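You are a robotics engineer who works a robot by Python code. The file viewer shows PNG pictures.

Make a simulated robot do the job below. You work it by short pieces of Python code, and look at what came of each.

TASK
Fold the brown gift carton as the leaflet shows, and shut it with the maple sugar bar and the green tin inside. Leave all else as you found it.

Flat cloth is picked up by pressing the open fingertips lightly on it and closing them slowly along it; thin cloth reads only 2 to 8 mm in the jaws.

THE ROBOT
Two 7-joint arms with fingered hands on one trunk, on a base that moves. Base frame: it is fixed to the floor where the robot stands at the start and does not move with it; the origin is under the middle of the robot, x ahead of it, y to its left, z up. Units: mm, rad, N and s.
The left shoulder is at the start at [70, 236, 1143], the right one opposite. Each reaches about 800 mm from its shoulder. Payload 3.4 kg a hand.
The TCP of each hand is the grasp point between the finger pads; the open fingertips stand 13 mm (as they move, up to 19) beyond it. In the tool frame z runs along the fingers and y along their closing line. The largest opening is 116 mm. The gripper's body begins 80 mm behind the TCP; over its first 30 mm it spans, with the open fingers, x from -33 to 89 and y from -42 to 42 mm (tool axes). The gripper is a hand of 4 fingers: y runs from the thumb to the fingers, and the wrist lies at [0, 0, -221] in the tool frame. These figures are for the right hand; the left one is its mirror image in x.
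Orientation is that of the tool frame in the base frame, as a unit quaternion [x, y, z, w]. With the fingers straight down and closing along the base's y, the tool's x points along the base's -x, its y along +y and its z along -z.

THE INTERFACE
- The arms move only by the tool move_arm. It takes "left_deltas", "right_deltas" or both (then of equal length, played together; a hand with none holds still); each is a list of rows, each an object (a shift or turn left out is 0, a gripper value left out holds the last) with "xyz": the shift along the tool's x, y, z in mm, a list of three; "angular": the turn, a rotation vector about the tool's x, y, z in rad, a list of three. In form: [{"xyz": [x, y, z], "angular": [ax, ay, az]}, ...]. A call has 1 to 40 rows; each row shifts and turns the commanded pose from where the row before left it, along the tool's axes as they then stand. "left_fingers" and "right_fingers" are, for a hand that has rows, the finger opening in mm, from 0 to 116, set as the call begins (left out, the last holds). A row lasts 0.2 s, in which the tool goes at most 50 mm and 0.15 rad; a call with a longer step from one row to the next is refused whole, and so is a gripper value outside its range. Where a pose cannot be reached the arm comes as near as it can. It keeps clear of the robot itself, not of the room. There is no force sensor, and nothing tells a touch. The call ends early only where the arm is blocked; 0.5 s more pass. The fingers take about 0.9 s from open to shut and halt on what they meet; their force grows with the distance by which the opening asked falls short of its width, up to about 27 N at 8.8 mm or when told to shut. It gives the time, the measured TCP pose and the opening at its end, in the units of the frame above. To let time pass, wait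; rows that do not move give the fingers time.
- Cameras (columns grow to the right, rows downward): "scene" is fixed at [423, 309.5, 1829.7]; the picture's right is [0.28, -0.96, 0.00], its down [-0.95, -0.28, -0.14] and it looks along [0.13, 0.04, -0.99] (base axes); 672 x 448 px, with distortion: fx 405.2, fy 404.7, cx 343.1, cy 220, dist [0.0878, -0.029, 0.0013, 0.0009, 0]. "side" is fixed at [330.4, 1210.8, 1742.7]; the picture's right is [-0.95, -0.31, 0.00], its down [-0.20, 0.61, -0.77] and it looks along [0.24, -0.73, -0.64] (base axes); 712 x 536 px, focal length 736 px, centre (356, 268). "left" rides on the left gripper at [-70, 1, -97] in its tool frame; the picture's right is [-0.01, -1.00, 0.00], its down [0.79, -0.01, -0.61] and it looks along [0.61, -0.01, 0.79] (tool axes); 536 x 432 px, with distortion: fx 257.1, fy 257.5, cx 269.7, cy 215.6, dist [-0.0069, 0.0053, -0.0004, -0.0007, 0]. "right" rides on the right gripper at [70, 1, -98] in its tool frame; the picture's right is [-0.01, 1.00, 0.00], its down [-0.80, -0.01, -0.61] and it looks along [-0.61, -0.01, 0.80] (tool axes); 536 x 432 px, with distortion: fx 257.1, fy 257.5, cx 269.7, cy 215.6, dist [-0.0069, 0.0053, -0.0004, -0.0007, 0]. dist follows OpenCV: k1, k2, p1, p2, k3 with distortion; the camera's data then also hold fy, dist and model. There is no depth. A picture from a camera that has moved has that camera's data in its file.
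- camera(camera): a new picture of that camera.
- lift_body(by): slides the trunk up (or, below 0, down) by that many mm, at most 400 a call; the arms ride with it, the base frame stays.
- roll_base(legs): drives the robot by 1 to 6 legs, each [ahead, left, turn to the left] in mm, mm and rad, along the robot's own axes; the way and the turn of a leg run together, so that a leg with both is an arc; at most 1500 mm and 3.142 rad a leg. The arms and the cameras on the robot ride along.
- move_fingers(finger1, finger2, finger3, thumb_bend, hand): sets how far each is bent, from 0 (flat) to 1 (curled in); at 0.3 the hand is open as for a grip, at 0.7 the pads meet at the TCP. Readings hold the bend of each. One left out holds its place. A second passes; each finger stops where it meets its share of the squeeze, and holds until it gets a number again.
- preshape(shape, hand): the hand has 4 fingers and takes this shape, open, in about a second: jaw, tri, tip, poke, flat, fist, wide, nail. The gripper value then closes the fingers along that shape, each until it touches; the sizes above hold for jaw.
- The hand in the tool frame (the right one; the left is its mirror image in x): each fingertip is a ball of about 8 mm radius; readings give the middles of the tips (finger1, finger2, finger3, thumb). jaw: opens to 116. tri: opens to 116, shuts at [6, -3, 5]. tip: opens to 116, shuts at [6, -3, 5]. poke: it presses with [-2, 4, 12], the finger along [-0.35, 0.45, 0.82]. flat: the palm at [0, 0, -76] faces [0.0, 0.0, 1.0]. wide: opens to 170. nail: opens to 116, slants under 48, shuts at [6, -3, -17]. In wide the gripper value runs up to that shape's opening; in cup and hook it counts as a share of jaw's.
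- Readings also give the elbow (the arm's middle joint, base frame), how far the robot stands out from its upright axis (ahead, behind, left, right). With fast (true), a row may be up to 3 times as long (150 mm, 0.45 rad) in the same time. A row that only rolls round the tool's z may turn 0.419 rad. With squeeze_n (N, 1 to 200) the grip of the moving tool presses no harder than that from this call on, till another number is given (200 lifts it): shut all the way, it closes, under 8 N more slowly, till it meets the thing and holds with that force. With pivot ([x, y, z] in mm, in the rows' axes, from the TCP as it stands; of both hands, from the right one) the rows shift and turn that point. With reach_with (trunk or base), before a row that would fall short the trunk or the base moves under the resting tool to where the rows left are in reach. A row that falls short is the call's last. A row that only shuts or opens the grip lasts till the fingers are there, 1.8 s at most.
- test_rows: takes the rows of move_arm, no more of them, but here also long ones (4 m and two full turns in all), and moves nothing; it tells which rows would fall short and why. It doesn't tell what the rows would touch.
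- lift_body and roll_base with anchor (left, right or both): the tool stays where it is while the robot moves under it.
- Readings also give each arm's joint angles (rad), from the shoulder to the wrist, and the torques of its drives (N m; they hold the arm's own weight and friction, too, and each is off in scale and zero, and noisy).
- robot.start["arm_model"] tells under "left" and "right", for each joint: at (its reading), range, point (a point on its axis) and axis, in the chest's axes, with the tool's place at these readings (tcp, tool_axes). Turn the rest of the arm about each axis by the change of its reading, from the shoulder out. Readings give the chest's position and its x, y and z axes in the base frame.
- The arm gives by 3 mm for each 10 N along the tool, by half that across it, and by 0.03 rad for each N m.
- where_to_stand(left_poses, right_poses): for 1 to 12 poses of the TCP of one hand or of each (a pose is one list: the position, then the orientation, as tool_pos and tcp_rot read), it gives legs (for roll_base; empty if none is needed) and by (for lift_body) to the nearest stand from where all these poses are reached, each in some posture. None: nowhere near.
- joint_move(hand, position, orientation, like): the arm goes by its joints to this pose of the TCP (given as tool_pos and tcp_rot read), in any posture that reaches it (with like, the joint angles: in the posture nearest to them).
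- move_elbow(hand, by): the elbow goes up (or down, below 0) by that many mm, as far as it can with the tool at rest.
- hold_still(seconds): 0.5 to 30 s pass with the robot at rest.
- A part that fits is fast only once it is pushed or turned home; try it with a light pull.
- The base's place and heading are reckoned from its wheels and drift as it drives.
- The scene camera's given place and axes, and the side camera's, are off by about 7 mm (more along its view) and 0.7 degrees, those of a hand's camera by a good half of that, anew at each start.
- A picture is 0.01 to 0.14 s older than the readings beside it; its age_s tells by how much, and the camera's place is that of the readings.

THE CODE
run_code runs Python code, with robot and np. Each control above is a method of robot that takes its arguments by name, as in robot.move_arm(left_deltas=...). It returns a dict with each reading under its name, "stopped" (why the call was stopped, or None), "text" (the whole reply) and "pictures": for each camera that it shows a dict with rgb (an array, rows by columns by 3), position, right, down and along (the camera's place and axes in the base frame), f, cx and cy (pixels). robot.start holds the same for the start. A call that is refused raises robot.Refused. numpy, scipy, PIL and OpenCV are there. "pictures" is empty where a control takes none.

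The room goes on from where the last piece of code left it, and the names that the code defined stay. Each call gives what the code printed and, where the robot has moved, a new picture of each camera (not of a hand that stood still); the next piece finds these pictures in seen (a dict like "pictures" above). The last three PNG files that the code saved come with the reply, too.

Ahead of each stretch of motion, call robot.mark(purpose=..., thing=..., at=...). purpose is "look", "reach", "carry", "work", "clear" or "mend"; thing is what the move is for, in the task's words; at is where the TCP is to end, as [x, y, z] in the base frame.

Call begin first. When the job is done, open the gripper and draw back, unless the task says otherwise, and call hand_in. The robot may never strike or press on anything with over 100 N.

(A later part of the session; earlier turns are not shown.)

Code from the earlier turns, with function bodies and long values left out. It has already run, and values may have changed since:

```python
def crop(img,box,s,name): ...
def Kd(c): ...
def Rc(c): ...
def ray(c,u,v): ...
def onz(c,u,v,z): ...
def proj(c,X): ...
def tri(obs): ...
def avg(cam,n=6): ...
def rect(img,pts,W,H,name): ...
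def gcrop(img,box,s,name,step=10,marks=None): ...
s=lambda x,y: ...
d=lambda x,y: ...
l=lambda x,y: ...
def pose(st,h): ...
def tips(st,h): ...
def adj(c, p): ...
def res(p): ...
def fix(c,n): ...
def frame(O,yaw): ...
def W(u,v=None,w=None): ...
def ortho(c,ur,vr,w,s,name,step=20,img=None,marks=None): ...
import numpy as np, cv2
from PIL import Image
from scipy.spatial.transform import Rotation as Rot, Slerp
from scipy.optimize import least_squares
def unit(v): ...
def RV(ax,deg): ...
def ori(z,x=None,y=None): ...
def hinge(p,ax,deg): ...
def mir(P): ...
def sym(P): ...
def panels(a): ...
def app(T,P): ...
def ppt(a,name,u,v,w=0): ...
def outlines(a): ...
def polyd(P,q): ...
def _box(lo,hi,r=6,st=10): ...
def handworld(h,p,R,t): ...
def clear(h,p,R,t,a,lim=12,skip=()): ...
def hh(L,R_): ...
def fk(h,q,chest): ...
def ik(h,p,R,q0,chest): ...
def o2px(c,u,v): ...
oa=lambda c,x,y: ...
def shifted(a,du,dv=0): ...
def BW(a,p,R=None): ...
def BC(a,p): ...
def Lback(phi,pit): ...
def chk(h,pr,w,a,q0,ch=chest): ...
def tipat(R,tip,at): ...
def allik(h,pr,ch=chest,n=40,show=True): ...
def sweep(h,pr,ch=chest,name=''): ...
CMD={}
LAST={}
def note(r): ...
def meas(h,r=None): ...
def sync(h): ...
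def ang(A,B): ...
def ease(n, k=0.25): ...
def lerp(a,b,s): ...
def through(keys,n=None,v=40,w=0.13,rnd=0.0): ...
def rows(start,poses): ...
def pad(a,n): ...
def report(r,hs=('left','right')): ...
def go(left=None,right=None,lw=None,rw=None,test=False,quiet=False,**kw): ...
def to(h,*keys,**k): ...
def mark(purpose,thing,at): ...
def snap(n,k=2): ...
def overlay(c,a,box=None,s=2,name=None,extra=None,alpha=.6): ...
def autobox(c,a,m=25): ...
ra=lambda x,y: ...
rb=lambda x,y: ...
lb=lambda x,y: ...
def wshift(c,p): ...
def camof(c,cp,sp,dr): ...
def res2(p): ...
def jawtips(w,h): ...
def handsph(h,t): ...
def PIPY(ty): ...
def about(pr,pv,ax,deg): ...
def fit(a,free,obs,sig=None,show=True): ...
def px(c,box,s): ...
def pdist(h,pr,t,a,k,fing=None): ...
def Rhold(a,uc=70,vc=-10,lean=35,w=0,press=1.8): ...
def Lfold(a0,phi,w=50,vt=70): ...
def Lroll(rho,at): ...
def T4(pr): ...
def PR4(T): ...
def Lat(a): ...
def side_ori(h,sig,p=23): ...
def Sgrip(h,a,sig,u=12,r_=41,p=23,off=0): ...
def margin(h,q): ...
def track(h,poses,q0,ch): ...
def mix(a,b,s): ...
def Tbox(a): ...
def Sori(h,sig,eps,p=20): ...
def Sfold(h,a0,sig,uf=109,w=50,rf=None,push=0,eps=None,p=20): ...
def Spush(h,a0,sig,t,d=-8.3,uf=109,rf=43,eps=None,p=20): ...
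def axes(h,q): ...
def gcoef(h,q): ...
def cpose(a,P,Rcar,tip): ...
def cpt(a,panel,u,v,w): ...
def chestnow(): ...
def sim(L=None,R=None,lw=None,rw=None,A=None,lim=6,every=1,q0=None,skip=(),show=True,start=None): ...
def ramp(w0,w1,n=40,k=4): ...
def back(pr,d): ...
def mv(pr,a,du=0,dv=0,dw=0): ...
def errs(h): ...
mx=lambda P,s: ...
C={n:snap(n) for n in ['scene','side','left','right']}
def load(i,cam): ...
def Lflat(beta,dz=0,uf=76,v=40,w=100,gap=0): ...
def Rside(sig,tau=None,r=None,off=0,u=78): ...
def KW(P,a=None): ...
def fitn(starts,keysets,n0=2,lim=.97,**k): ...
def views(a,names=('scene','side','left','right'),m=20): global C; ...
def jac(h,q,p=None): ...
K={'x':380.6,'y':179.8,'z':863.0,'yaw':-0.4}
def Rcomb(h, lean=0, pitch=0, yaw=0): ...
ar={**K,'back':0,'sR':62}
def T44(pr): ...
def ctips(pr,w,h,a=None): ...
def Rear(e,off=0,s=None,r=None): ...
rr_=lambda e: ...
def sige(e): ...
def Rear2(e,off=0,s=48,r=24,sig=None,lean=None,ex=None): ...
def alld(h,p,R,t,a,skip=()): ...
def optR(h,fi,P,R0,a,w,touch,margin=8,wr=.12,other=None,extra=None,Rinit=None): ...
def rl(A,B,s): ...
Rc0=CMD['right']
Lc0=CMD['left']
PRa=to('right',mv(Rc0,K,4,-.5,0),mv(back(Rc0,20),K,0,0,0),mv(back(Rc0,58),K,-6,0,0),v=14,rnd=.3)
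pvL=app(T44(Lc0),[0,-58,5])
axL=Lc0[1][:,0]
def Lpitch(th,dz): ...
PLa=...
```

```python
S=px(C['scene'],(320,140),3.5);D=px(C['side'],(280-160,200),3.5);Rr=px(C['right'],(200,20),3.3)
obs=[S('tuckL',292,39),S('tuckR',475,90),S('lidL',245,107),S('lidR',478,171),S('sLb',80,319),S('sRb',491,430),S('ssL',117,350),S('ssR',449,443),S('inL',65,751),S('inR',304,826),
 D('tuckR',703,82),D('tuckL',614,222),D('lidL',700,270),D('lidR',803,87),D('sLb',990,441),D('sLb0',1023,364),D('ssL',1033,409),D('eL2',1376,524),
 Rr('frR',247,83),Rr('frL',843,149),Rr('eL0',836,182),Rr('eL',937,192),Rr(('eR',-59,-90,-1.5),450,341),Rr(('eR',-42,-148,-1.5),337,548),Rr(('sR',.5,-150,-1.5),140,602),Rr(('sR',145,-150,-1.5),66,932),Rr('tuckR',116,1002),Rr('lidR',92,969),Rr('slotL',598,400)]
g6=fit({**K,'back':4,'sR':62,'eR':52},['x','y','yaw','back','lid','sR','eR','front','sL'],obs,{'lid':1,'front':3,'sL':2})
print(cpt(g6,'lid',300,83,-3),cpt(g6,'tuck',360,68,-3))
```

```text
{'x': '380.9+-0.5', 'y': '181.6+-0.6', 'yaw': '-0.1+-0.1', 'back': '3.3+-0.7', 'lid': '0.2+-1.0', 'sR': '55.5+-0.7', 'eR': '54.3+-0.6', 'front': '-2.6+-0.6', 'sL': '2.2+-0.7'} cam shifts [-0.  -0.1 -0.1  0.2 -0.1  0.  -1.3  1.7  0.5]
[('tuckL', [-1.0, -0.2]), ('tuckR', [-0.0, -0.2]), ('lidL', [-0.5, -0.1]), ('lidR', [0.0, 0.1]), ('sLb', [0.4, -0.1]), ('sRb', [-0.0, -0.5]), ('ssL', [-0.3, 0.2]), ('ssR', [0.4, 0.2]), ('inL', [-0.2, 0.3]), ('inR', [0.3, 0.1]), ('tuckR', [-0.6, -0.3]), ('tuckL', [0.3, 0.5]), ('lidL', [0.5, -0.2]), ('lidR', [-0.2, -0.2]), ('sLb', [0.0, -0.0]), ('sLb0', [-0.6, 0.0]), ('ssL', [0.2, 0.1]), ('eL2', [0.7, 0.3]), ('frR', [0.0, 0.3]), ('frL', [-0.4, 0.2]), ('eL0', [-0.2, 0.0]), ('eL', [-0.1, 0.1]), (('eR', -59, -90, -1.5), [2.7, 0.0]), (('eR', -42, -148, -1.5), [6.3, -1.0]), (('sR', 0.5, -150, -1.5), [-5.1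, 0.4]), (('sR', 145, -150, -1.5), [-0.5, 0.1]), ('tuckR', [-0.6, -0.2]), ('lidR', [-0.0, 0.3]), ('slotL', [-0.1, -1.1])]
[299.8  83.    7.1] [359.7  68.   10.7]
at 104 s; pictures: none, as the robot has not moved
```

```python
K={'x':380.9,'y':181.3,'z':863.0,'yaw':-0.15}
src7='''
def optP(h,a,w,cons,init,R0,margin=8,wr=.12,other=None,extra=None,touch=None,skip=()):
    """cons: (finger, panel or None, target xyz in that panel's frame, weights xyz); init: world pose"""
    tp=jawtips(w,h) if np.isscalar(w) else np.array(w);T=panels(a);B=Tbox(a);Rb=B[:3,:3]
    Ti=[np.linalg.inv(B@T[c[1] or 'base']) for c in cons]
    if touch is None:
        touch={}
        for c in cons:
            if c[1]: touch.setdefault(c[0],[]).append(c[1])
    def pose(x): return x[:3]*100,Rb@Rot.from_rotvec(x[3:]).as_matrix()@R0
    def f(x):
        pr=pose(x);D,S,N=alld(h,*pr,w,a,skip);out=[np.degrees(x[3:])*wr]
        for c,M in zip(cons,Ti): out.append((app(M,pr[0]+pr[1]@tp[c[0]])-c[2])*c[3])
        for k,d in D.items():
            m=np.full(len(d),float(margin))
            for i,ks in touch.items():
                if k in ks: m[21*i:21*i+21]=np.minimum(margin,np.r_[np.linspace(-3,0,7),np.linspace(0,5,7),np.full(7,5.)])
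            out.append(np.maximum(0,m-d)*.5)
        if other is not None:
            d=(np.linalg.norm(S[:,None,:3]-other[None,:,:3],axis=2)-other[:,3][None]).min(1)-S[:,3];out.append(np.maximum(0,15-d)*.3)
        if extra: out.append(extra(pr))
        return np.concatenate(out)
    x0=np.r_[init[0]/100,Rot.from_matrix(Rb.T@init[1]@R0.T).as_rotvec()]
    s=least_squares(f,x0,max_nfev=60);return pose(s.x)
def ptips(pr,w,h,a,pn):
    return app(np.linalg.inv(Tbox(a)@panels(a)[pn]),app(T44(pr),jawtips(w,h) if np.isscalar(w) else np.array(w))).round(1)
'''
open('lib7.py','w').write(src7);exec(src7)
ab={**K,'back':3,'sR':56,'eR':54,'front':-2}
RH0=cpose(K,[54,-14,8],Rcomb('right'),[0,0,5])
OR=handworld('right',*RH0,36)[0]
SE=[(0,0),(12,0),(25,0),(40,3),(55,12),(70,28),(82,48),(88,70),(89,90),(88,108)]
KA=[];AA=[];prev=None
for i,(sg_,e) in enumerate(SE):
    a={**ab,'sL':sg_,'eL':e};fr=i/(len(SE)-1)
    R0=Rcomb('left',np.interp(sg_,[0,40,90],[84,68,42]),0,e*.5)
    ur=np.interp(e,[0,108],[20,40]);ins=-11-(2 if e==0 else 0)
    cons=[(0,'sL',[ur,86+np.interp(sg_,[0,90],[50,52]),-11],[.15,.4,3]),(3,'eL',[.5-45,86+np.interp(e,[0,108],[48,42]),ins],[.15,.15,2])]
    init=prev or cpose(K,cpt(a,'sL',20,136,-11),R0,[-19,33,5])
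    prev=optP('left',a,50,cons,init,R0,other=OR);KA.append(prev);AA.append(a)
    print((sg_,e),np.degrees(Rot.from_matrix(Tbox(K)[:3,:3].T@prev[1]@R0.T).as_rotvec()).round(),ptips(prev,50,'left',a,'sL')[0],ptips(prev,50,'left',a,'eL')[3],ctips(prev,50,'left'))
q=sim(KA,[RH0],50,36,AA,lim=7,skip=('base',),q0={'left':np.array([.5,.8,-.9,1.8,1.9,-1.1,.4]),'right':np.array([1.6,.4,-2,1.8,-1.4,1,1.3])})
```

```text
(0, 0) [-2. -2.  3.] [ 18.9 136.4 -11. ] [-47.  132.6 -13. ] [[19.0, 136.0, -11.0], [20.0, 139.0, -49.0], [-46.0, 135.0, -51.0], [-47.0, 133.0, -13.0]]
(12, 0) [ 1. -2.  3.] [ 18.9 136.5 -11. ] [-47.  132.6 -13. ] [[19.0, 137.0, -0.0], [20.0, 145.0, -38.0], [-46.0, 142.0, -40.0], [-47.0, 134.0, -3.0]]
(25, 0) [ 1. -3.  3.] [ 18.6 136.8 -11. ] [-47.2 132.7 -13. ] [[19.0, 136.0, 11.0], [20.0, 147.0, -25.0], [-46.0, 144.0, -29.0], [-47.0, 133.0, 8.0]]
(40, 3) [-0.  0.  1.] [ 20.8 136.8 -11. ] [-44.7 134.4 -11. ] [[21.0, 131.0, 24.0], [20.0, 146.0, -11.0], [-46.0, 142.0, -11.0], [-45.0, 128.0, 24.0]]
(55, 12) [-0.  2.  3.] [ 21.1 137.2 -11. ] [-43.  133.4 -11. ] [[21.0, 124.0, 35.0], [17.0, 142.0, 2.0], [-48.0, 132.0, 4.0], [-44.0, 114.0, 37.0]]
(70, 28) [-0.  2.  4.] [ 22.4 137.5 -11. ] [-40.3 132.5 -11. ] [[22.0, 113.0, 44.0], [14.0, 135.0, 14.0], [-48.0, 114.0, 16.0], [-40.0, 92.0, 46.0]]
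(82, 48) [ 0. -1.  5.] [ 25.  137.7 -11. ] [-37.9 132.5 -11. ] [[25.0, 103.0, 49.0], [12.0, 126.0, 21.0], [-45.0, 94.0, 21.0], [-33.0, 71.0, 48.0]]
(88, 70) [ 2. -3.  5.] [ 29.  137.6 -11. ] [-37.1 132.5 -11. ] [[29.0, 98.0, 50.0], [12.0, 120.0, 24.0], [-38.0, 78.0, 21.0], [-22.0, 56.0, 47.0]]
(89, 90) [ 3. -3.  4.] [ 34.1 137.6 -11. ] [-38.7 131.9 -11. ] [[34.0, 97.0, 50.0], [14.0, 117.0, 25.0], [-29.0, 68.0, 20.0], [-9.0, 48.0, 46.0]]
(88, 108) [ 4. -3.  2.] [ 40.8 137.6 -11. ] [-43.2 130.6 -11. ] [[41.0, 98.0, 50.0], [19.0, 115.0, 24.0], [-18.0, 60.0, 19.0], [4.0, 43.0, 45.0]]
 0 L q[-0.0 0.7 -0.5 1.1 2.3 -1.4 -0.7] ['sL:f1d -0.3(out)', 'eL:f4d 1.9(out)'] R q[1.5 0.1 -2.1 1.6 -1.6 1.0 1.5] ['TABLE:f3t 2.0']
 1 L q[-0.1 0.8 -0.4 1.4 2.3 -1.3 -0.6] ['sL:f1d 0.8(out)', 'eL:f4d 2.9(out)'] R q[1.5 0.1 -2.1 1.6 -1.6 1.0 1.5] ['TABLE:f3t 2.0']
 2 L q[-0.2 0.9 -0.4 1.5 2.3 -1.2 -0.5] ['sL:f1t 1.0(out)', 'eL:f4t 3.0(out)'] R q[1.5 0.1 -2.1 1.6 -1.6 1.0 1.5] ['TABLE:f3t 2.0']
 3 L q[-0.2 1.0 -0.4 1.7 2.2 -1.0 -0.3] ['sL:f1t 1.0(out)', 'eL:f4t 1.0(out)'] R q[1.5 0.1 -2.1 1.6 -1.6 1.0 1.5] ['TABLE:f3t 2.0']
 4 L q[-0.3 1.1 -0.4 1.9 2.1 -0.8 -0.1] ['sL:f1t 1.0(out)', 'eL:f4t 1.0(out)'] R q[1.5 0.1 -2.1 1.6 -1.6 1.0 1.5] ['TABLE:f3t 2.0']
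 5 L q[-0.3 1.3 -0.5 2.1 1.8 -0.5 0.4] ['sL:f1t 1.0(out)', 'eL:f4t 1.0(out)'] R q[1.5 0.1 -2.1 1.6 -1.6 1.0 1.5] ['TABLE:f3t 2.0']
 6 L q[-0.5 1.0 -0.3 2.3 1.0 -0.6 1.1] ['sL:f1t 1.0(out)', 'eL:f4t 1.0(out)'] R q[1.5 0.1 -2.1 1.6 -1.6 1.0 1.5] ['TABLE:f3t 2.0']
 7 L q[-0.6 0.8 -0.3 2.4 0.6 -0.8 1.3] ['sL:f1t 1.0(out)', 'eL:f4t 1.0(out)'] R q[1.5 0.1 -2.1 1.6 -1.6 1.0 1.5] ['TABLE:f3t 2.0']
 8 L q[-0.6 0.6 -0.3 2.4 0.3 -0.9 1.4] ['sL:f1t 1.0(out)', 'eL:f4t 1.0(out)'] R q[1.5 0.1 -2.1 1.6 -1.6 1.0 1.5] ['TABLE:f3t 2.0'] HH(27.8, 'f4t', 'f2p')
 9 L q[-0.6 0.4 -0.3 2.4 0.1 -0.9 1.5] ['sL:f1t 1.0(out)', 'eL:f4t 1.0(out)'] R q[1.5 0.1 -2.1 1.6 -1.6 1.0 1.5] ['TABLE:f3t 2.0'] HH(21.0, 'f4t', 'f2p')
at 104 s; pictures: none, as the robot has not moved
```

```python
Lc0=CMD['left'];Rc0=CMD['right'];print(BC(K,Lc0[0]),BC(K,Rc0[0]))
Lst=mv(KA[0],K,0,0,-3)
Lk=[(KW([55,95,85]),lerp(Lc0,Lst,.3)[1]),(KW([-5,172,45]),lerp(Lc0,Lst,.75)[1]),mv(Lst,K,-3,36,0),Lst]
RHp=mv(RH0,K,0,0,-6.5)
Rk=[(KW([-5,-95,104]),lerp(Rc0,RH0,.35)[1]),(KW([45,-35,85]),lerp(Rc0,RH0,.85)[1]),mv(RH0,K,0,0,25),mv(RH0,K,0,0,2)]
PL,PR=fitn([Lc0,Rc0],[Lk,Rk],rnd=.6,lim=.8)
PR=PR+through([PR[-1],RHp],n=2);PL=PL+[PL[-1]]*2
q=sim(PL,PR,ramp(100,50,k=3),ramp(50,36,k=2),ab,lim=8)
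t=go(PL+through([Lst]+KA[1:],v=16,w=.11),PR,test=True)
```

```text
[105.9  25.   61.9] [ -23.5 -116.5   78.7]
 0 L q[0.9 0.6 -1.5 2.1 0.4 -1.5 1.6] [] R q[1.0 1.1 -1.6 2.4 -2.2 0.9 2.8] []
 1 L q[0.9 0.7 -1.5 2.1 0.4 -1.5 1.6] [] R q[1.0 1.1 -1.6 2.4 -2.2 1.0 2.7] []
 2 L q[0.9 0.8 -1.5 2.2 0.4 -1.3 1.6] [] R q[1.1 1.1 -1.6 2.4 -2.1 1.0 2.6] []
 3 L q[0.9 0.9 -1.5 2.3 0.5 -1.2 1.5] [] R q[1.1 1.0 -1.6 2.4 -2.1 1.0 2.5] []
 4 L q[0.9 1.1 -1.5 2.3 0.5 -1.0 1.5] [] R q[1.1 1.0 -1.6 2.3 -2.0 1.1 2.4] []
 5 L q[0.9 1.2 -1.5 2.4 0.6 -0.8 1.4] [] R q[1.2 0.9 -1.6 2.3 -2.0 1.1 2.3] []
 6 L q[0.9 1.3 -1.5 2.3 0.8 -0.5 1.3] [] R q[1.2 0.9 -1.6 2.3 -1.9 1.2 2.3] []
 7 L q[0.9 1.4 -1.6 2.3 1.1 -0.3 1.0] [] R q[1.2 0.8 -1.6 2.2 -1.9 1.2 2.2] []
 8 L q[0.8 1.5 -1.5 2.2 1.8 -0.3 0.3] [] R q[1.3 0.7 -1.6 2.1 -1.9 1.2 2.1] []
 9 L q[0.6 1.5 -1.4 2.1 2.5 -0.3 -0.4] [] R q[1.3 0.6 -1.6 2.1 -1.8 1.3 2.0] []
10 L q[-0.0 1.4 -0.8 2.0 2.6 -0.5 -0.6] [] R q[1.3 0.6 -1.6 2.0 -1.8 1.3 1.9] []
11 L q[-0.2 1.3 -0.5 1.9 2.6 -0.7 -0.7] [] R q[1.3 0.5 -1.6 1.9 -1.8 1.3 1.8] []
12 L q[-0.2 1.2 -0.6 1.7 2.6 -0.9 -0.7] [] R q[1.3 0.4 -1.6 1.9 -1.8 1.4 1.7] []
13 L q[-0.1 1.0 -0.6 1.5 2.6 -1.1 -0.7] [] R q[1.3 0.4 -1.7 1.8 -1.8 1.4 1.6] []
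14 L q[-0.0 0.9 -0.7 1.2 2.6 -1.3 -0.8] [] R q[1.3 0.3 -1.7 1.7 -1.8 1.4 1.5] []
15 L q[0.1 0.8 -0.7 1.1 2.6 -1.4 -0.8] ['sL:f1t 7.6(out)'] R q[1.3 0.2 -1.7 1.6 -1.9 1.4 1.5] []
16 L q[0.1 0.8 -0.7 1.1 2.6 -1.4 -0.8] ['sL:f1d 3.6(out)', 'eL:f4d 5.7(out)'] R q[1.3 0.2 -1.8 1.6 -1.9 1.3 1.4] []
17 L q[0.1 0.8 -0.7 1.1 2.6 -1.3 -0.8] ['sL:f1d 2.7(out)', 'eL:f4d 4.8(out)', 'TABLE:f2p 7.7'] R q[1.3 0.2 -1.8 1.6 -1.9 1.3 1.4] ['base:f1t 2.0(in)', 'TABLE:f3t 4.0']
18 L q[0.1 0.8 -0.7 1.1 2.6 -1.3 -0.8] ['sL:f1d 2.7(out)', 'eL:f4d 4.8(out)', 'TABLE:f2p 7.7'] R q[1.2 0.2 -1.8 1.6 -1.9 1.3 1.4] ['base:f1t -2.2(in)', 'TABLE:f3t -0.3']
19 L q[0.1 0.8 -0.7 1.1 2.6 -1.3 -0.8] ['sL:f1d 2.7(out)', 'eL:f4d 4.8(out)', 'TABLE:f2p 7.7'] R q[1.2 0.2 -1.8 1.6 -1.9 1.3 1.4] ['base:f1t -6.5(in)', 'TABLE:f3t -4.5']
36 rows: every row is in reach
left fingertips at the last pose, as now bent (base frame): [[435.0, 300.0, 915.0], [413.0, 317.0, 889.0], [349.0, 220.0, 880.0], [370.0, 204.0, 905.0]]
right fingertips at the last pose, as now bent (base frame): [[402.0, 148.0, 867.0], [402.0, 186.0, 867.0], [469.0, 186.0, 866.0], [468.0, 148.0, 867.0]]
at 104 s; pictures: scene, side
```

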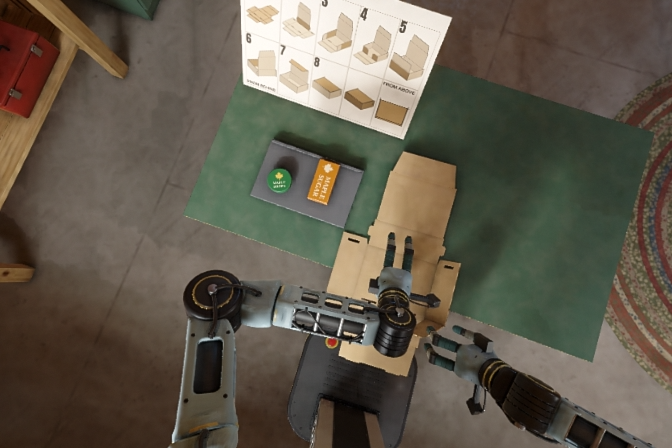

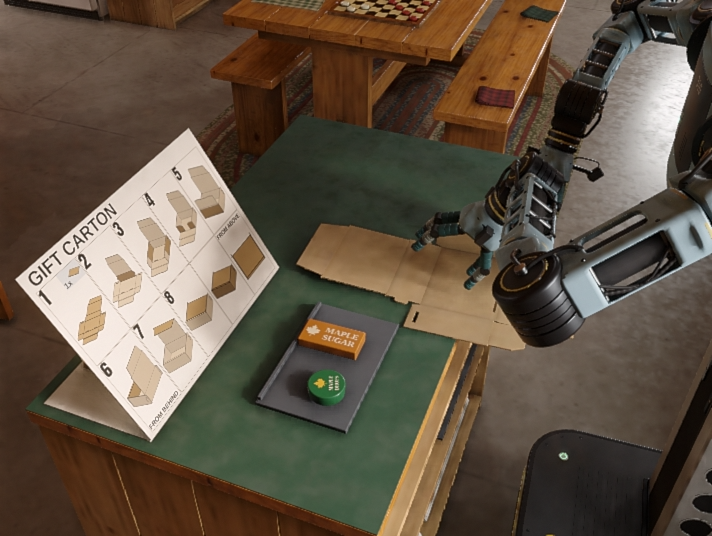

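```python
Lk=[(KW([55,95,85]),lerp(Lc0,Lst,.3)[1]),(KW([-8,170,48]),lerp(Lc0,Lst,.75)[1]),mv(Lst,K,-5,34,0)]
PL,PR=fitn([Lc0,Rc0],[Lk,Rk],rnd=.6,lim=.78)
PR=PR+through([PR[-1],RHp],n=2);PL=PL+[PL[-1]]*2
mark('reach','carton left side wall',PL[-1][0])
r=go(PL,PR,lw=50,rw=36)
views(ab)
print(clear('left',*meas('left'),50,ab,20))
```

```text
t 109.7 stopped None
left [361.2 354.9 828.8] err (array([-1.32, -1.27, -0.6 ]), array([-0.01,  0.11, -0.16])) w 49.2 q [0.127, 0.848, -0.874, 1.072, 2.697, -1.395, -0.867] tq [5.35, 6.81, 3.42, 3.28, 0.61, -0.69, 0.12] 
   tips [[-18.9, 32.9, 5.4], [18.7, 33.0, 5.3], [19.1, -33.0, 4.8], [-17.7, -33.1, 4.7]] bend [0.53, 0.53, 0.53, 0.53] elbow [154.0, 576.7, 1080.9]
right [436.7 167.7 876.2] err (array([1.84, 0.54, 6.7 ]), array([ 0.08, -0.08, -0.01])) w 35.3 q [1.262, 0.215, -1.778, 1.581, -1.888, 1.309, 1.442] tq [7.4, -1.95, 1.9, 0.76, -0.15, -0.97, 0.0] 
   tips [[18.7, 26.3, 4.1], [-19.3, 25.9, 5.3], [-18.7, -25.8, 4.7], [18.1, -24.6, 4.8]] bend [0.58, 0.58, 0.57, 0.58] elbow [368.3, -116.3, 1185.4]
scene (301, 130, 480, 396) 2.932
side (275, 192, 602, 370) 2.385
['sL:f1t 14.5(out)', 'eL:f4t 16.9(out)', 'TABLE:f2p 15.7']
at 110 s; pictures: scene, right, left, side, a.png, b.png
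```

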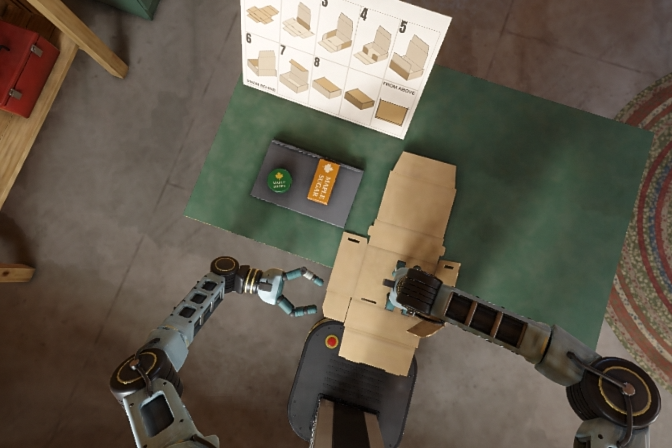

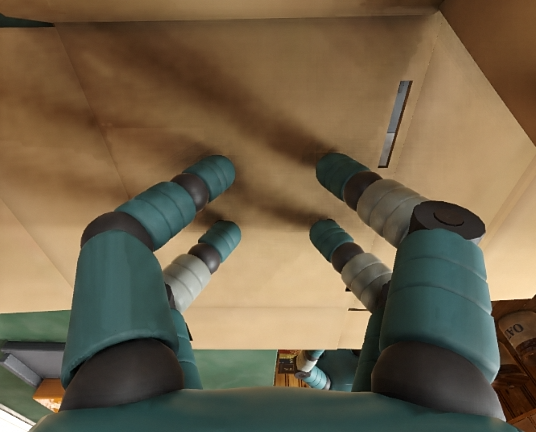

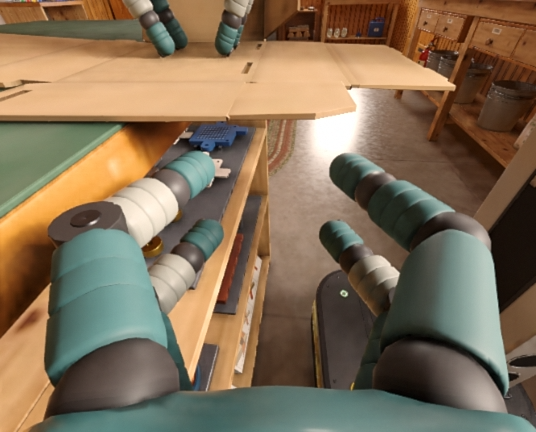

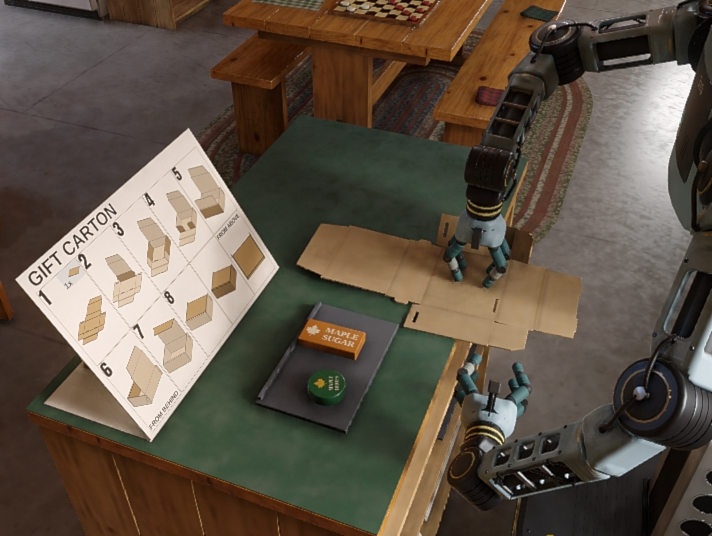

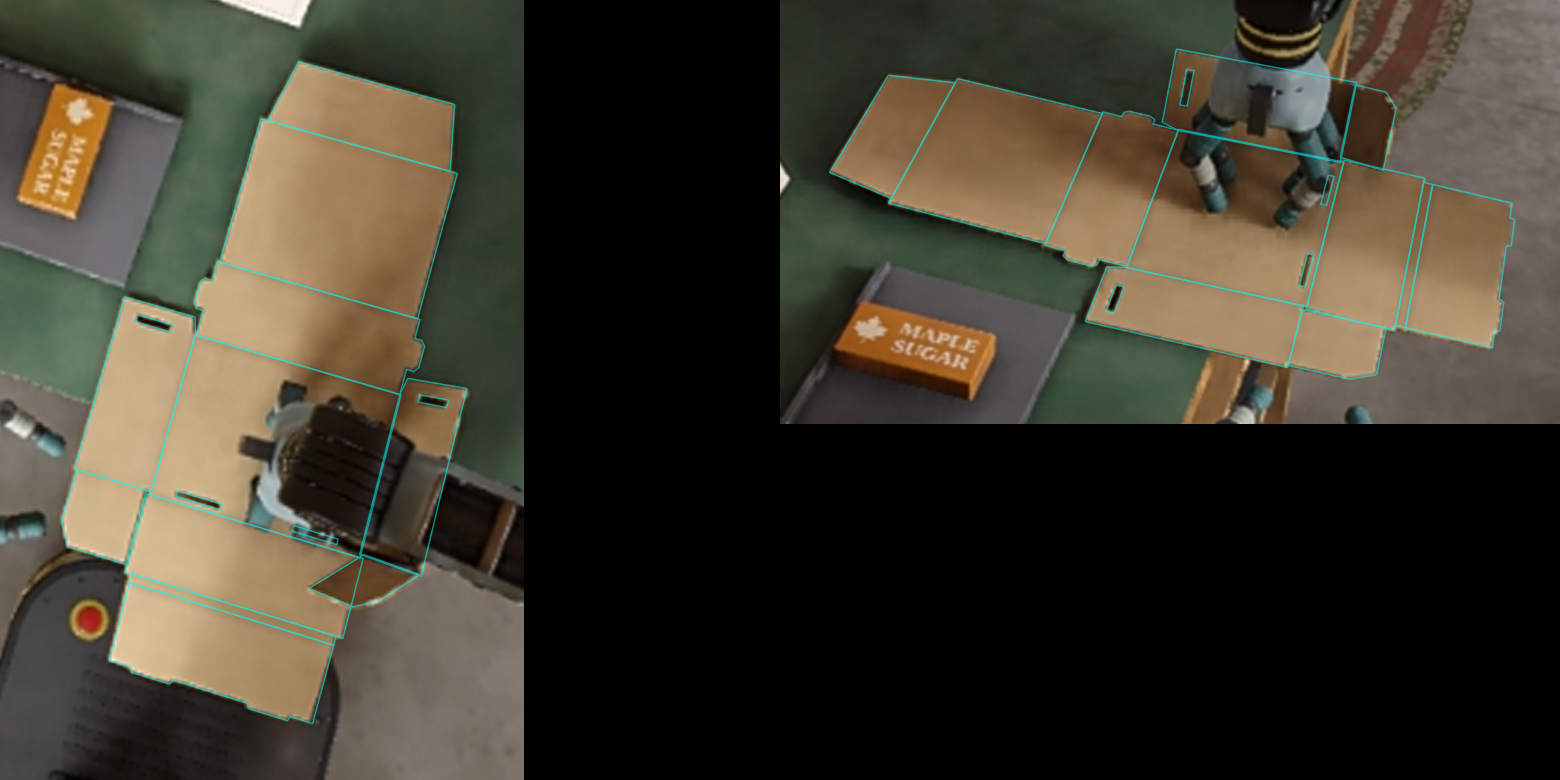

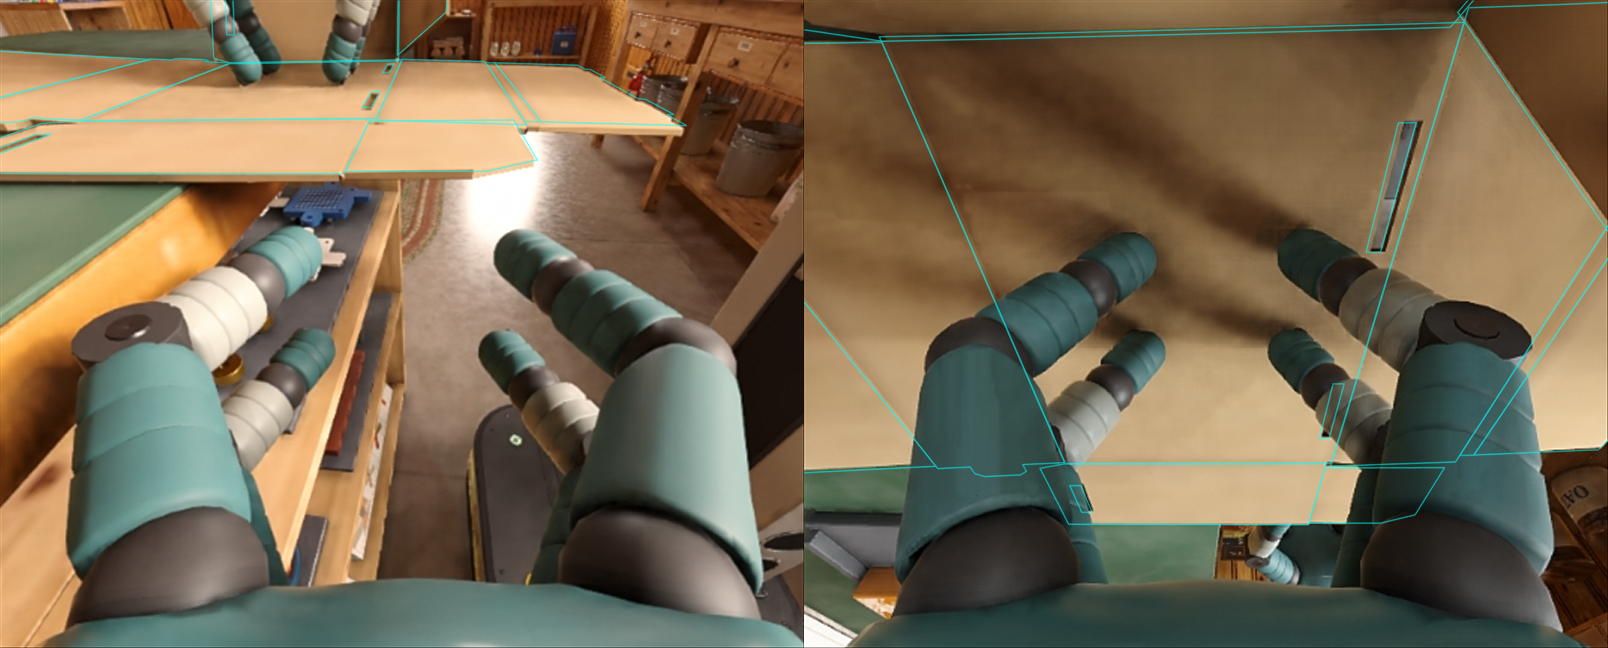

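```python
P=to('left',mv(Lst,K,-2,0,0),*KA[1:9],lerp(KA[8],KA[9],.6),v=17,w=.1,rnd=.25)
print(len(P));t=robot.test_rows(left_deltas=rows(CMD['left'],P));print(t['text'][:60])
mark('work','carton left side wall and ear',P[-1][0])
r=go(P)
views({**ab,'sL':88,'eL':101})
```

```text
19
every row is in reach
left fingertips at the last pose, as n
t 114.2 stopped None
left [385.  261.9 902.1] err (array([-1.21, -1.4 ,  0.57]), array([-0.18, -0.19, -0.02])) w 49.3 q [-0.222, 0.96, -0.723, 2.423, 0.044, -0.887, 2.11] tq [3.34, 2.71, 2.67, 6.11, -0.21, 0.43, 0.02] 
   tips [[-18.3, 34.3, 4.8], [18.7, 33.0, 5.3], [19.1, -33.0, 4.8], [-17.7, -33.1, 4.7]] bend [0.52, 0.53, 0.53, 0.53] elbow [93.6, 598.5, 1099.4]
right [436.6 168.2 876.2] err (array([1.74, 1.04, 6.7 ]), array([ 0.16, -0.  , -0.01])) w 36.8 q [1.262, 0.215, -1.777, 1.578, -1.885, 1.309, 1.436] tq [7.16, -0.06, 1.36, 1.26, -0.21, -0.27, 0.02] 
   tips [[19.5, 26.8, 5.6], [-19.3, 25.9, 5.3], [-18.7, -25.8, 4.7], [18.7, -27.3, 4.7]] bend [0.57, 0.58, 0.58, 0.57] elbow [368.3, -116.3, 1185.4]
scene (318, 130, 480, 396) 2.932
side (275, 192, 602, 357) 2.385
at 114 s; pictures: scene, left, side, a.png, b.png
```

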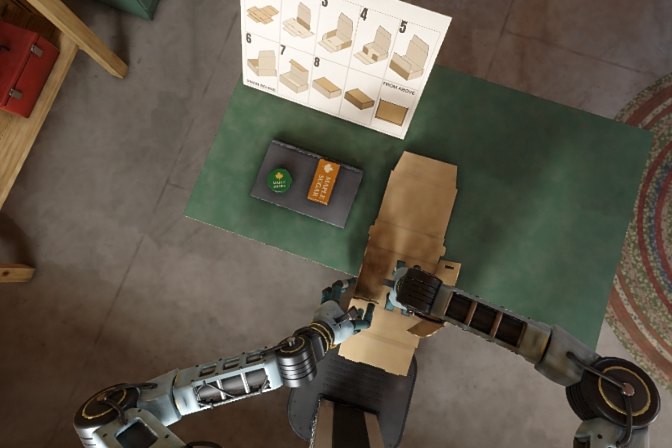

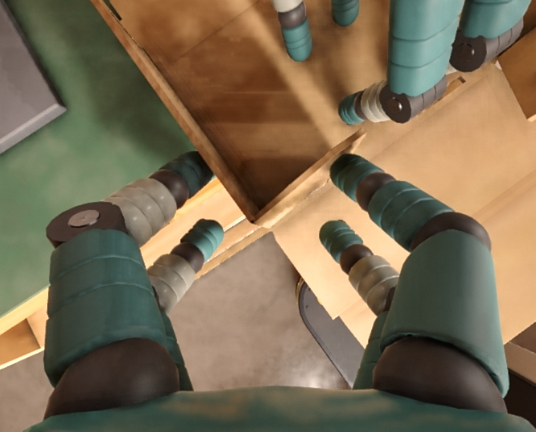

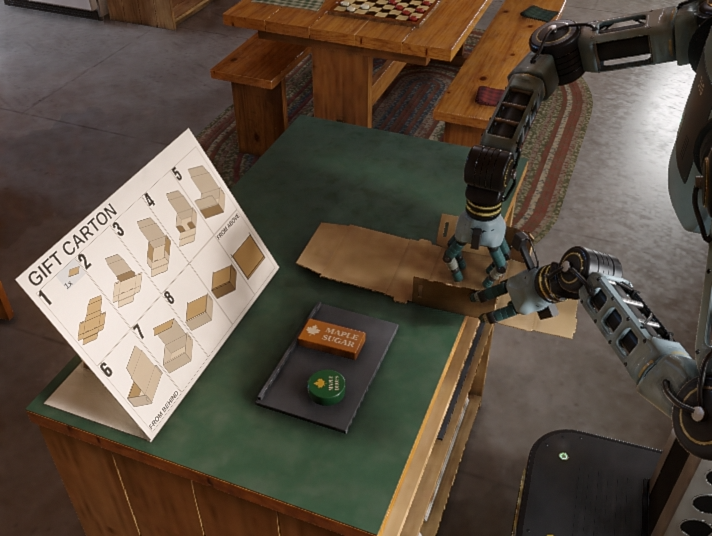

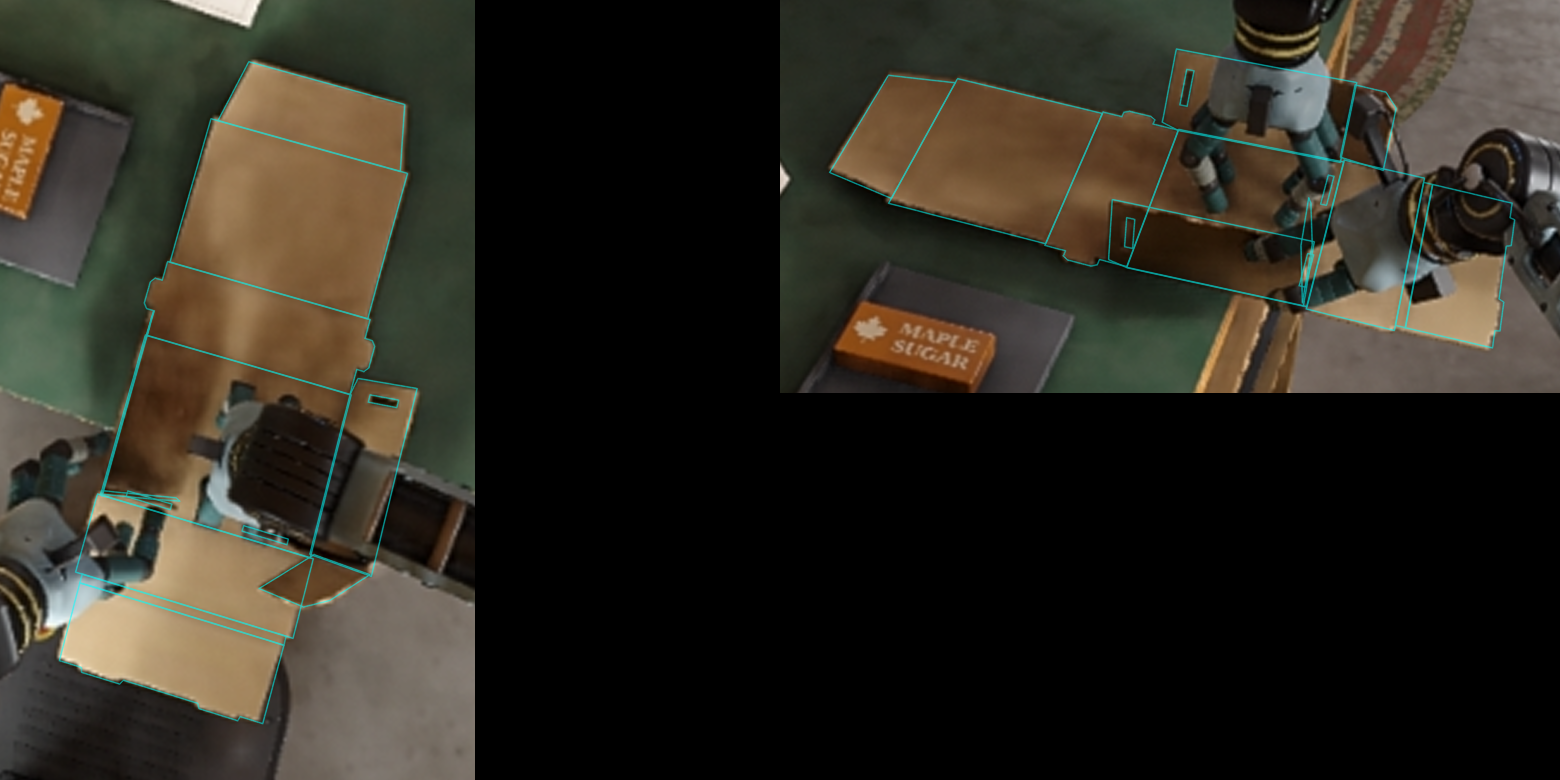

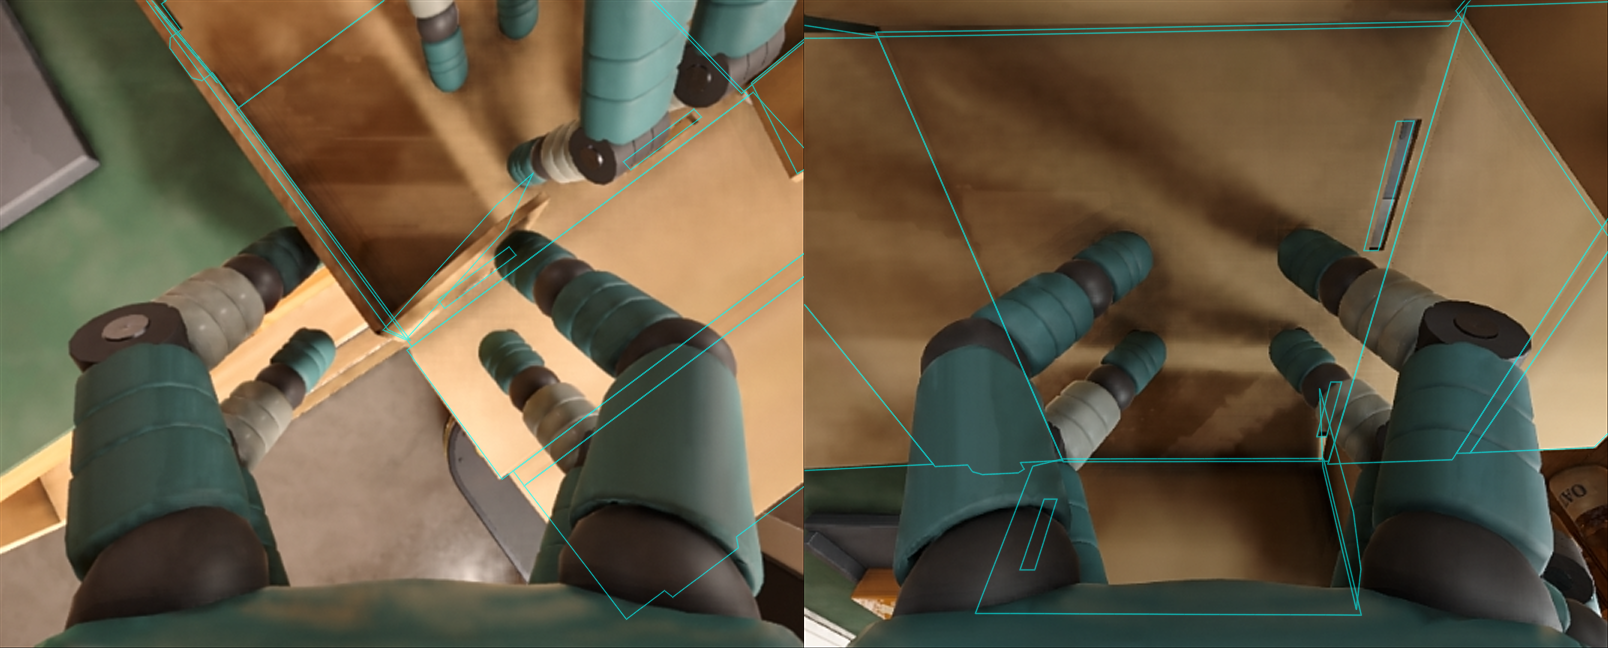

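```python
ac={**ab,'sL':50,'eL':58}
# end of the ear push: turn about the finger that holds the wall
f1L=np.array([-19,33,5.]);pv=app(T44(KA[9]),f1L)
def rotp(pr,pv,ax,deg):
    Rr=RV(ax,deg);return pv+Rr@(pr[0]-pv),Rr@pr[1]
Eend=mv(rotp(KA[9],pv,[0,0,1],4),K,1,0,0);print(ctips(Eend,50,'left'),hh((*Eend,50),(*meas('right'),36)))
KB=[];AB=[];prev=None
for ph in (-2,10,25,40,55,68,80):
    a={**ac,'front':ph,'eL':np.interp(ph,[45,80],[58,84]),'eR':np.interp(ph,[40,80],[54,84])}
    R0=Rcomb('left',np.interp(ph,[0,80],[84,72]),0,14)
    cons=[(0,'inner',[-100,66,-11],[.3,.4,3])]
    init=prev or cpose(K,cpt(a,'inner',-100,66,-11),R0,f1L)
    prev=optP('left',a,50,cons,init,R0,other=OR);KB.append(prev);AB.append(a)
    print(ph,np.degrees(Rot.from_matrix(Tbox(K)[:3,:3].T@prev[1]@R0.T).as_rotvec()).round(),ptips(prev,50,'left',a,'inner')[0],ctips(prev,50,'left'))
q=sim(KB,None,50,36,AB,lim=8,q0={'left':np.array([-.3,1.2,-.5,1.8,2.2,-.9,-.3]),'right':np.array(LAST['right_joint angles'])})
for a in AB[-2:]: print(clear('right',*meas('right'),36,a,15,skip=('base',)))
```

```text
[[42.0, 98.0, 50.0], [19.0, 113.0, 24.0], [-14.0, 56.0, 19.0], [9.0, 41.0, 45.0]] (17.4, 'f4t', 'f2m')
-2 [-5. -1. -0.] [-100.    66.4  -11. ] [[-100.0, 66.0, -14.0], [-100.0, 67.0, -52.0], [-164.0, 52.0, -52.0], [-164.0, 51.0, -14.0]]
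10 [-4. -1.  0.] [-100.    66.4  -11. ] [[-100.0, 66.0, 6.0], [-101.0, 69.0, -32.0], [-165.0, 52.0, -32.0], [-164.0, 50.0, 6.0]]
25 [-3. -1.  1.] [-100.    66.3  -11. ] [[-95.0, 66.0, 31.0], [-96.0, 71.0, -6.0], [-160.0, 53.0, -6.0], [-159.0, 49.0, 31.0]]
40 [-1. -0.  1.] [-100.    66.2  -11. ] [[-84.0, 66.0, 54.0], [-85.0, 73.0, 17.0], [-149.0, 56.0, 17.0], [-147.0, 49.0, 54.0]]
55 [-0. -0.  0.] [-100.   66.  -11.] [[-66.0, 66.0, 74.0], [-69.0, 75.0, 37.0], [-133.0, 59.0, 37.0], [-130.0, 50.0, 74.0]]
68 [-0. -0. -0.] [-100.   66.  -11.] [[-48.0, 66.0, 86.0], [-51.0, 76.0, 50.0], [-115.0, 60.0, 50.0], [-112.0, 50.0, 86.0]]
80 [-0.  0. -0.] [-100.   66.  -11.] [[-29.0, 66.0, 94.0], [-32.0, 77.0, 58.0], [-96.0, 61.0, 58.0], [-93.0, 50.0, 94.0]]
 0 L q[-0.5 0.6 -0.4 1.5 2.4 -1.1 -0.9] ['inner:f1d 0.1(out)']
 1 L q[-0.6 0.7 -0.4 1.7 2.4 -1.0 -0.9] ['inner:f1d 0.2(out)']
 2 L q[-0.7 0.8 -0.4 1.9 2.4 -0.8 -0.8] ['inner:f1d 0.3(out)']
 3 L q[-0.7 0.9 -0.3 2.0 2.4 -0.7 -0.7] ['inner:f1d 0.5(out)']
 4 L q[-0.7 1.0 -0.3 2.1 2.4 -0.6 -0.6] ['inner:f1d 0.9(out)']
 5 L q[-0.7 1.1 -0.3 2.2 2.4 -0.6 -0.4] ['inner:f1t 1.0(out)']
 6 L q[-0.6 1.1 -0.4 2.2 2.3 -0.5 -0.3] ['inner:f1t 1.0(out)']
['TABLE:f4t 2.1']
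['front:f1p 7.5(in)', 'ridge:f1p 7.8(in)', 'inner:f2p 10.2(in)', 'eR:f1p 11.2(in)', 'TABLE:f4t 2.1']
at 114 s; pictures: none, as the robot has not moved
```

```python
KR=[];AR=[];prev=KA[9]
for sg_,e in [(84,92),(74,76),(60,62),(45,48)]:
    a={**ab,'sL':sg_,'eL':e}
    R0=Rcomb('left',np.interp(sg_,[45,90],[60,42]),0,e*.5)
    cons=[(0,'sL',[np.interp(e,[40,108],[24,40]),86+52,-11],[.15,.4,3]),(3,'eL',[.5-42,86+45,-11],[.15,.15,2])]
    prev=optP('left',a,50,cons,prev,R0,other=OR);KR.append(prev);AR.append(a);print(ctips(prev,50,'left'))
Bst=mv(KB[0],K,0,0,-4)
via=[cpose(K,[-25,150,22],Tbox(K)[:3,:3].T@lerp(KR[-1],Bst,.5)[1],f1L),mv(Bst,K,25,58,0),mv(Bst,K,5,28,-2),Bst]
P2=through([Eend]+KR+via,v=26,w=.11,rnd=.35)
P3=through([Bst]+KB[1:],v=20,w=.1,rnd=.3)
sim(P2,None,50,36,{**ac,'sL':49,'eL':52},lim=8,start={'left':Eend,'right':CMD['right']})
t=robot.test_rows(left_deltas=rows(CMD['left'],[Eend]+P2+P3));print(len(P2),len(P3),t['text'][:160])
```

```text
[[35.0, 101.0, 50.0], [15.0, 120.0, 23.0], [-28.0, 70.0, 22.0], [-8.0, 52.0, 49.0]]
[[31.0, 110.0, 46.0], [13.0, 128.0, 18.0], [-36.0, 84.0, 22.0], [-18.0, 66.0, 51.0]]
[[28.0, 121.0, 39.0], [11.0, 137.0, 9.0], [-42.0, 99.0, 19.0], [-25.0, 83.0, 49.0]]
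[[26.0, 130.0, 29.0], [11.0, 144.0, -3.0], [-47.0, 115.0, 11.0], [-32.0, 101.0, 43.0]]
 0 L q[-0.2 0.9 -0.7 2.4 -0.0 -1.0 2.2] ['sL:f2m -9.7(out)', 'eL:f3m -9.8(out)'] HH(18.0, 'f4t', 'f2p')
 1 L q[-0.2 0.9 -0.7 2.4 0.0 -0.9 2.1] ['sL:f2m -7.4(out)', 'eL:f3d -8.7(out)'] HH(20.7, 'f4t', 'f2p')
 2 L q[-0.2 1.0 -0.7 2.4 0.1 -0.8 2.1] ['sL:f2m -4.2(out)', 'eL:f3t -6.8(out)'] HH(25.8, 'f4t', 'f2p')
 3 L q[-0.2 1.2 -0.7 2.4 0.3 -0.6 2.1] ['sL:f2m 2.3(out)', 'eL:f3t 1.8(out)']
 4 L q[-0.1 1.3 -0.8 2.3 0.4 -0.4 2.0] ['sL:f1d 1.6(in)', 'eL:f4m -7.2(in)']
 5 L q[0.2 1.4 -1.1 2.2 0.8 -0.1 1.7] ['sL:f1d -7.6(in)', 'eL:f4d -9.0(in)']
 6 L q[0.9 1.4 -1.9 2.1 0.2 0.1 2.3] ['sL:f1t -3.2(out)', 'eL:f4t -3.5(out)']
 7 L q[0.9 1.4 -1.9 2.0 0.2 0.3 2.4] ['sL:f1t 5.7(out)']
 8 L q[0.8 1.4 -1.9 1.9 0.3 0.5 2.1] []
 9 L q[0.7 1.3 -1.9 1.9 0.4 0.7 2.0] []
10 L q[0.6 1.3 -1.9 1.7 0.4 0.8 1.8] []
11 L q[0.5 1.1 -1.9 1.6 0.4 1.0 1.7] []
12 L q[0.5 1.0 -1.9 1.4 0.4 1.1 1.6] []
13 L q[0.4 1.0 -1.9 1.5 0.4 1.1 1.6] []
14 L q[0.4 1.0 -1.9 1.5 0.5 1.1 1.5] ['inner:f1t 7.0(out)']
15 L q[0.4 1.0 -1.9 1.5 0.5 1.0 1.5] ['inner:f1d 5.0(out)']
16 L q[0.4 1.0 -1.9 1.5 0.5 1.0 1.5] ['inner:f1d 4.1(out)']
17 9 every row is in reach
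left fingertips at the last pose, as now bent (base frame): [[352.0, 247.0, 956.0], [349.0, 259.0, 920.0], [285.0, 243.0, 920.0], [287.0,
at 114 s; pictures: scene, side
```

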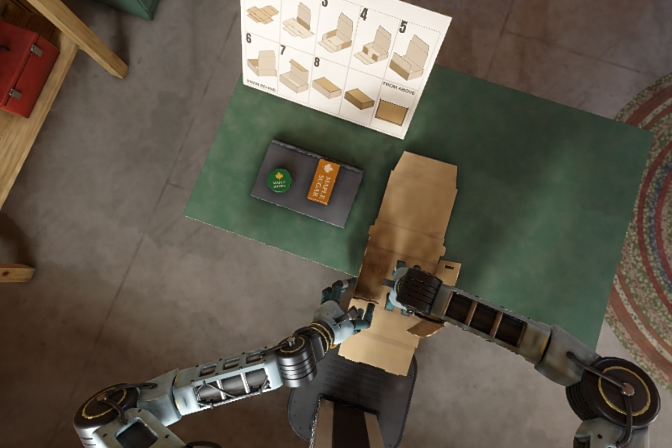

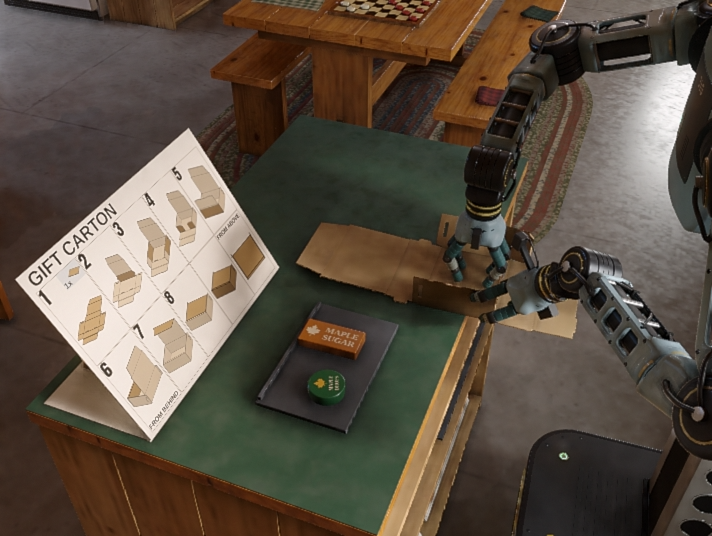

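```python
go(to('left',Eend,n=3),quiet=True);print(errs('left'),LAST['left_joint torques'])
Ce=snap('left',1);Image.fromarray(overlay(Ce,{**ab,'sL':88,'eL':108},None,1.5)).save('c.png')
mark('reach','carton front wall',Bst[0])
r=go(P2)
views(ac)
```

```text
(array([-2.5,  1.2,  1.1]), array([-0.3,  0.1, -0.1])) [4.12, 1.61, 2.56, 7.58, -0.39, 0.73, 0.01]
t 120.3 stopped None
left [248.  245.5 824.6] err (array([-0.03, -0.12, -1.23]), array([0.09, 0.23, 0.11])) w 50.0 q [-0.62, 0.415, -0.171, 1.529, 2.143, -1.237, -0.75] tq [-0.82, 2.85, 0.95, 5.29, 0.68, -0.64, 0.03] 
   tips [[-19.0, 32.9, 4.1], [18.7, 33.0, 5.3], [19.1, -33.0, 4.8], [-19.0, -32.0, 5.1]] bend [0.53, 0.53, 0.53, 0.53] elbow [-11.4, 490.6, 1049.3]
right [434.7 167.  876. ] err (array([-0.16, -0.16,  6.5 ]), array([-0.08, -0.24, -0.01])) w 32.6 q [1.262, 0.213, -1.78, 1.58, -1.892, 1.307, 1.443] tq [8.39, 0.02, 2.18, 1.08, -0.08, -0.08, 0.03] 
   tips [[19.1, 22.0, 3.5], [-19.1, 21.5, 2.9], [-18.8, -21.5, 3.8], [19.1, -22.1, 4.6]] bend [0.61, 0.6, 0.61, 0.59] elbow [369.0, -117.6, 1183.4]
scene (315, 130, 480, 396) 2.932
side (275, 192, 602, 357) 2.385
at 120 s; pictures: scene, right, left, side, c.png, a.png, b.png
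```

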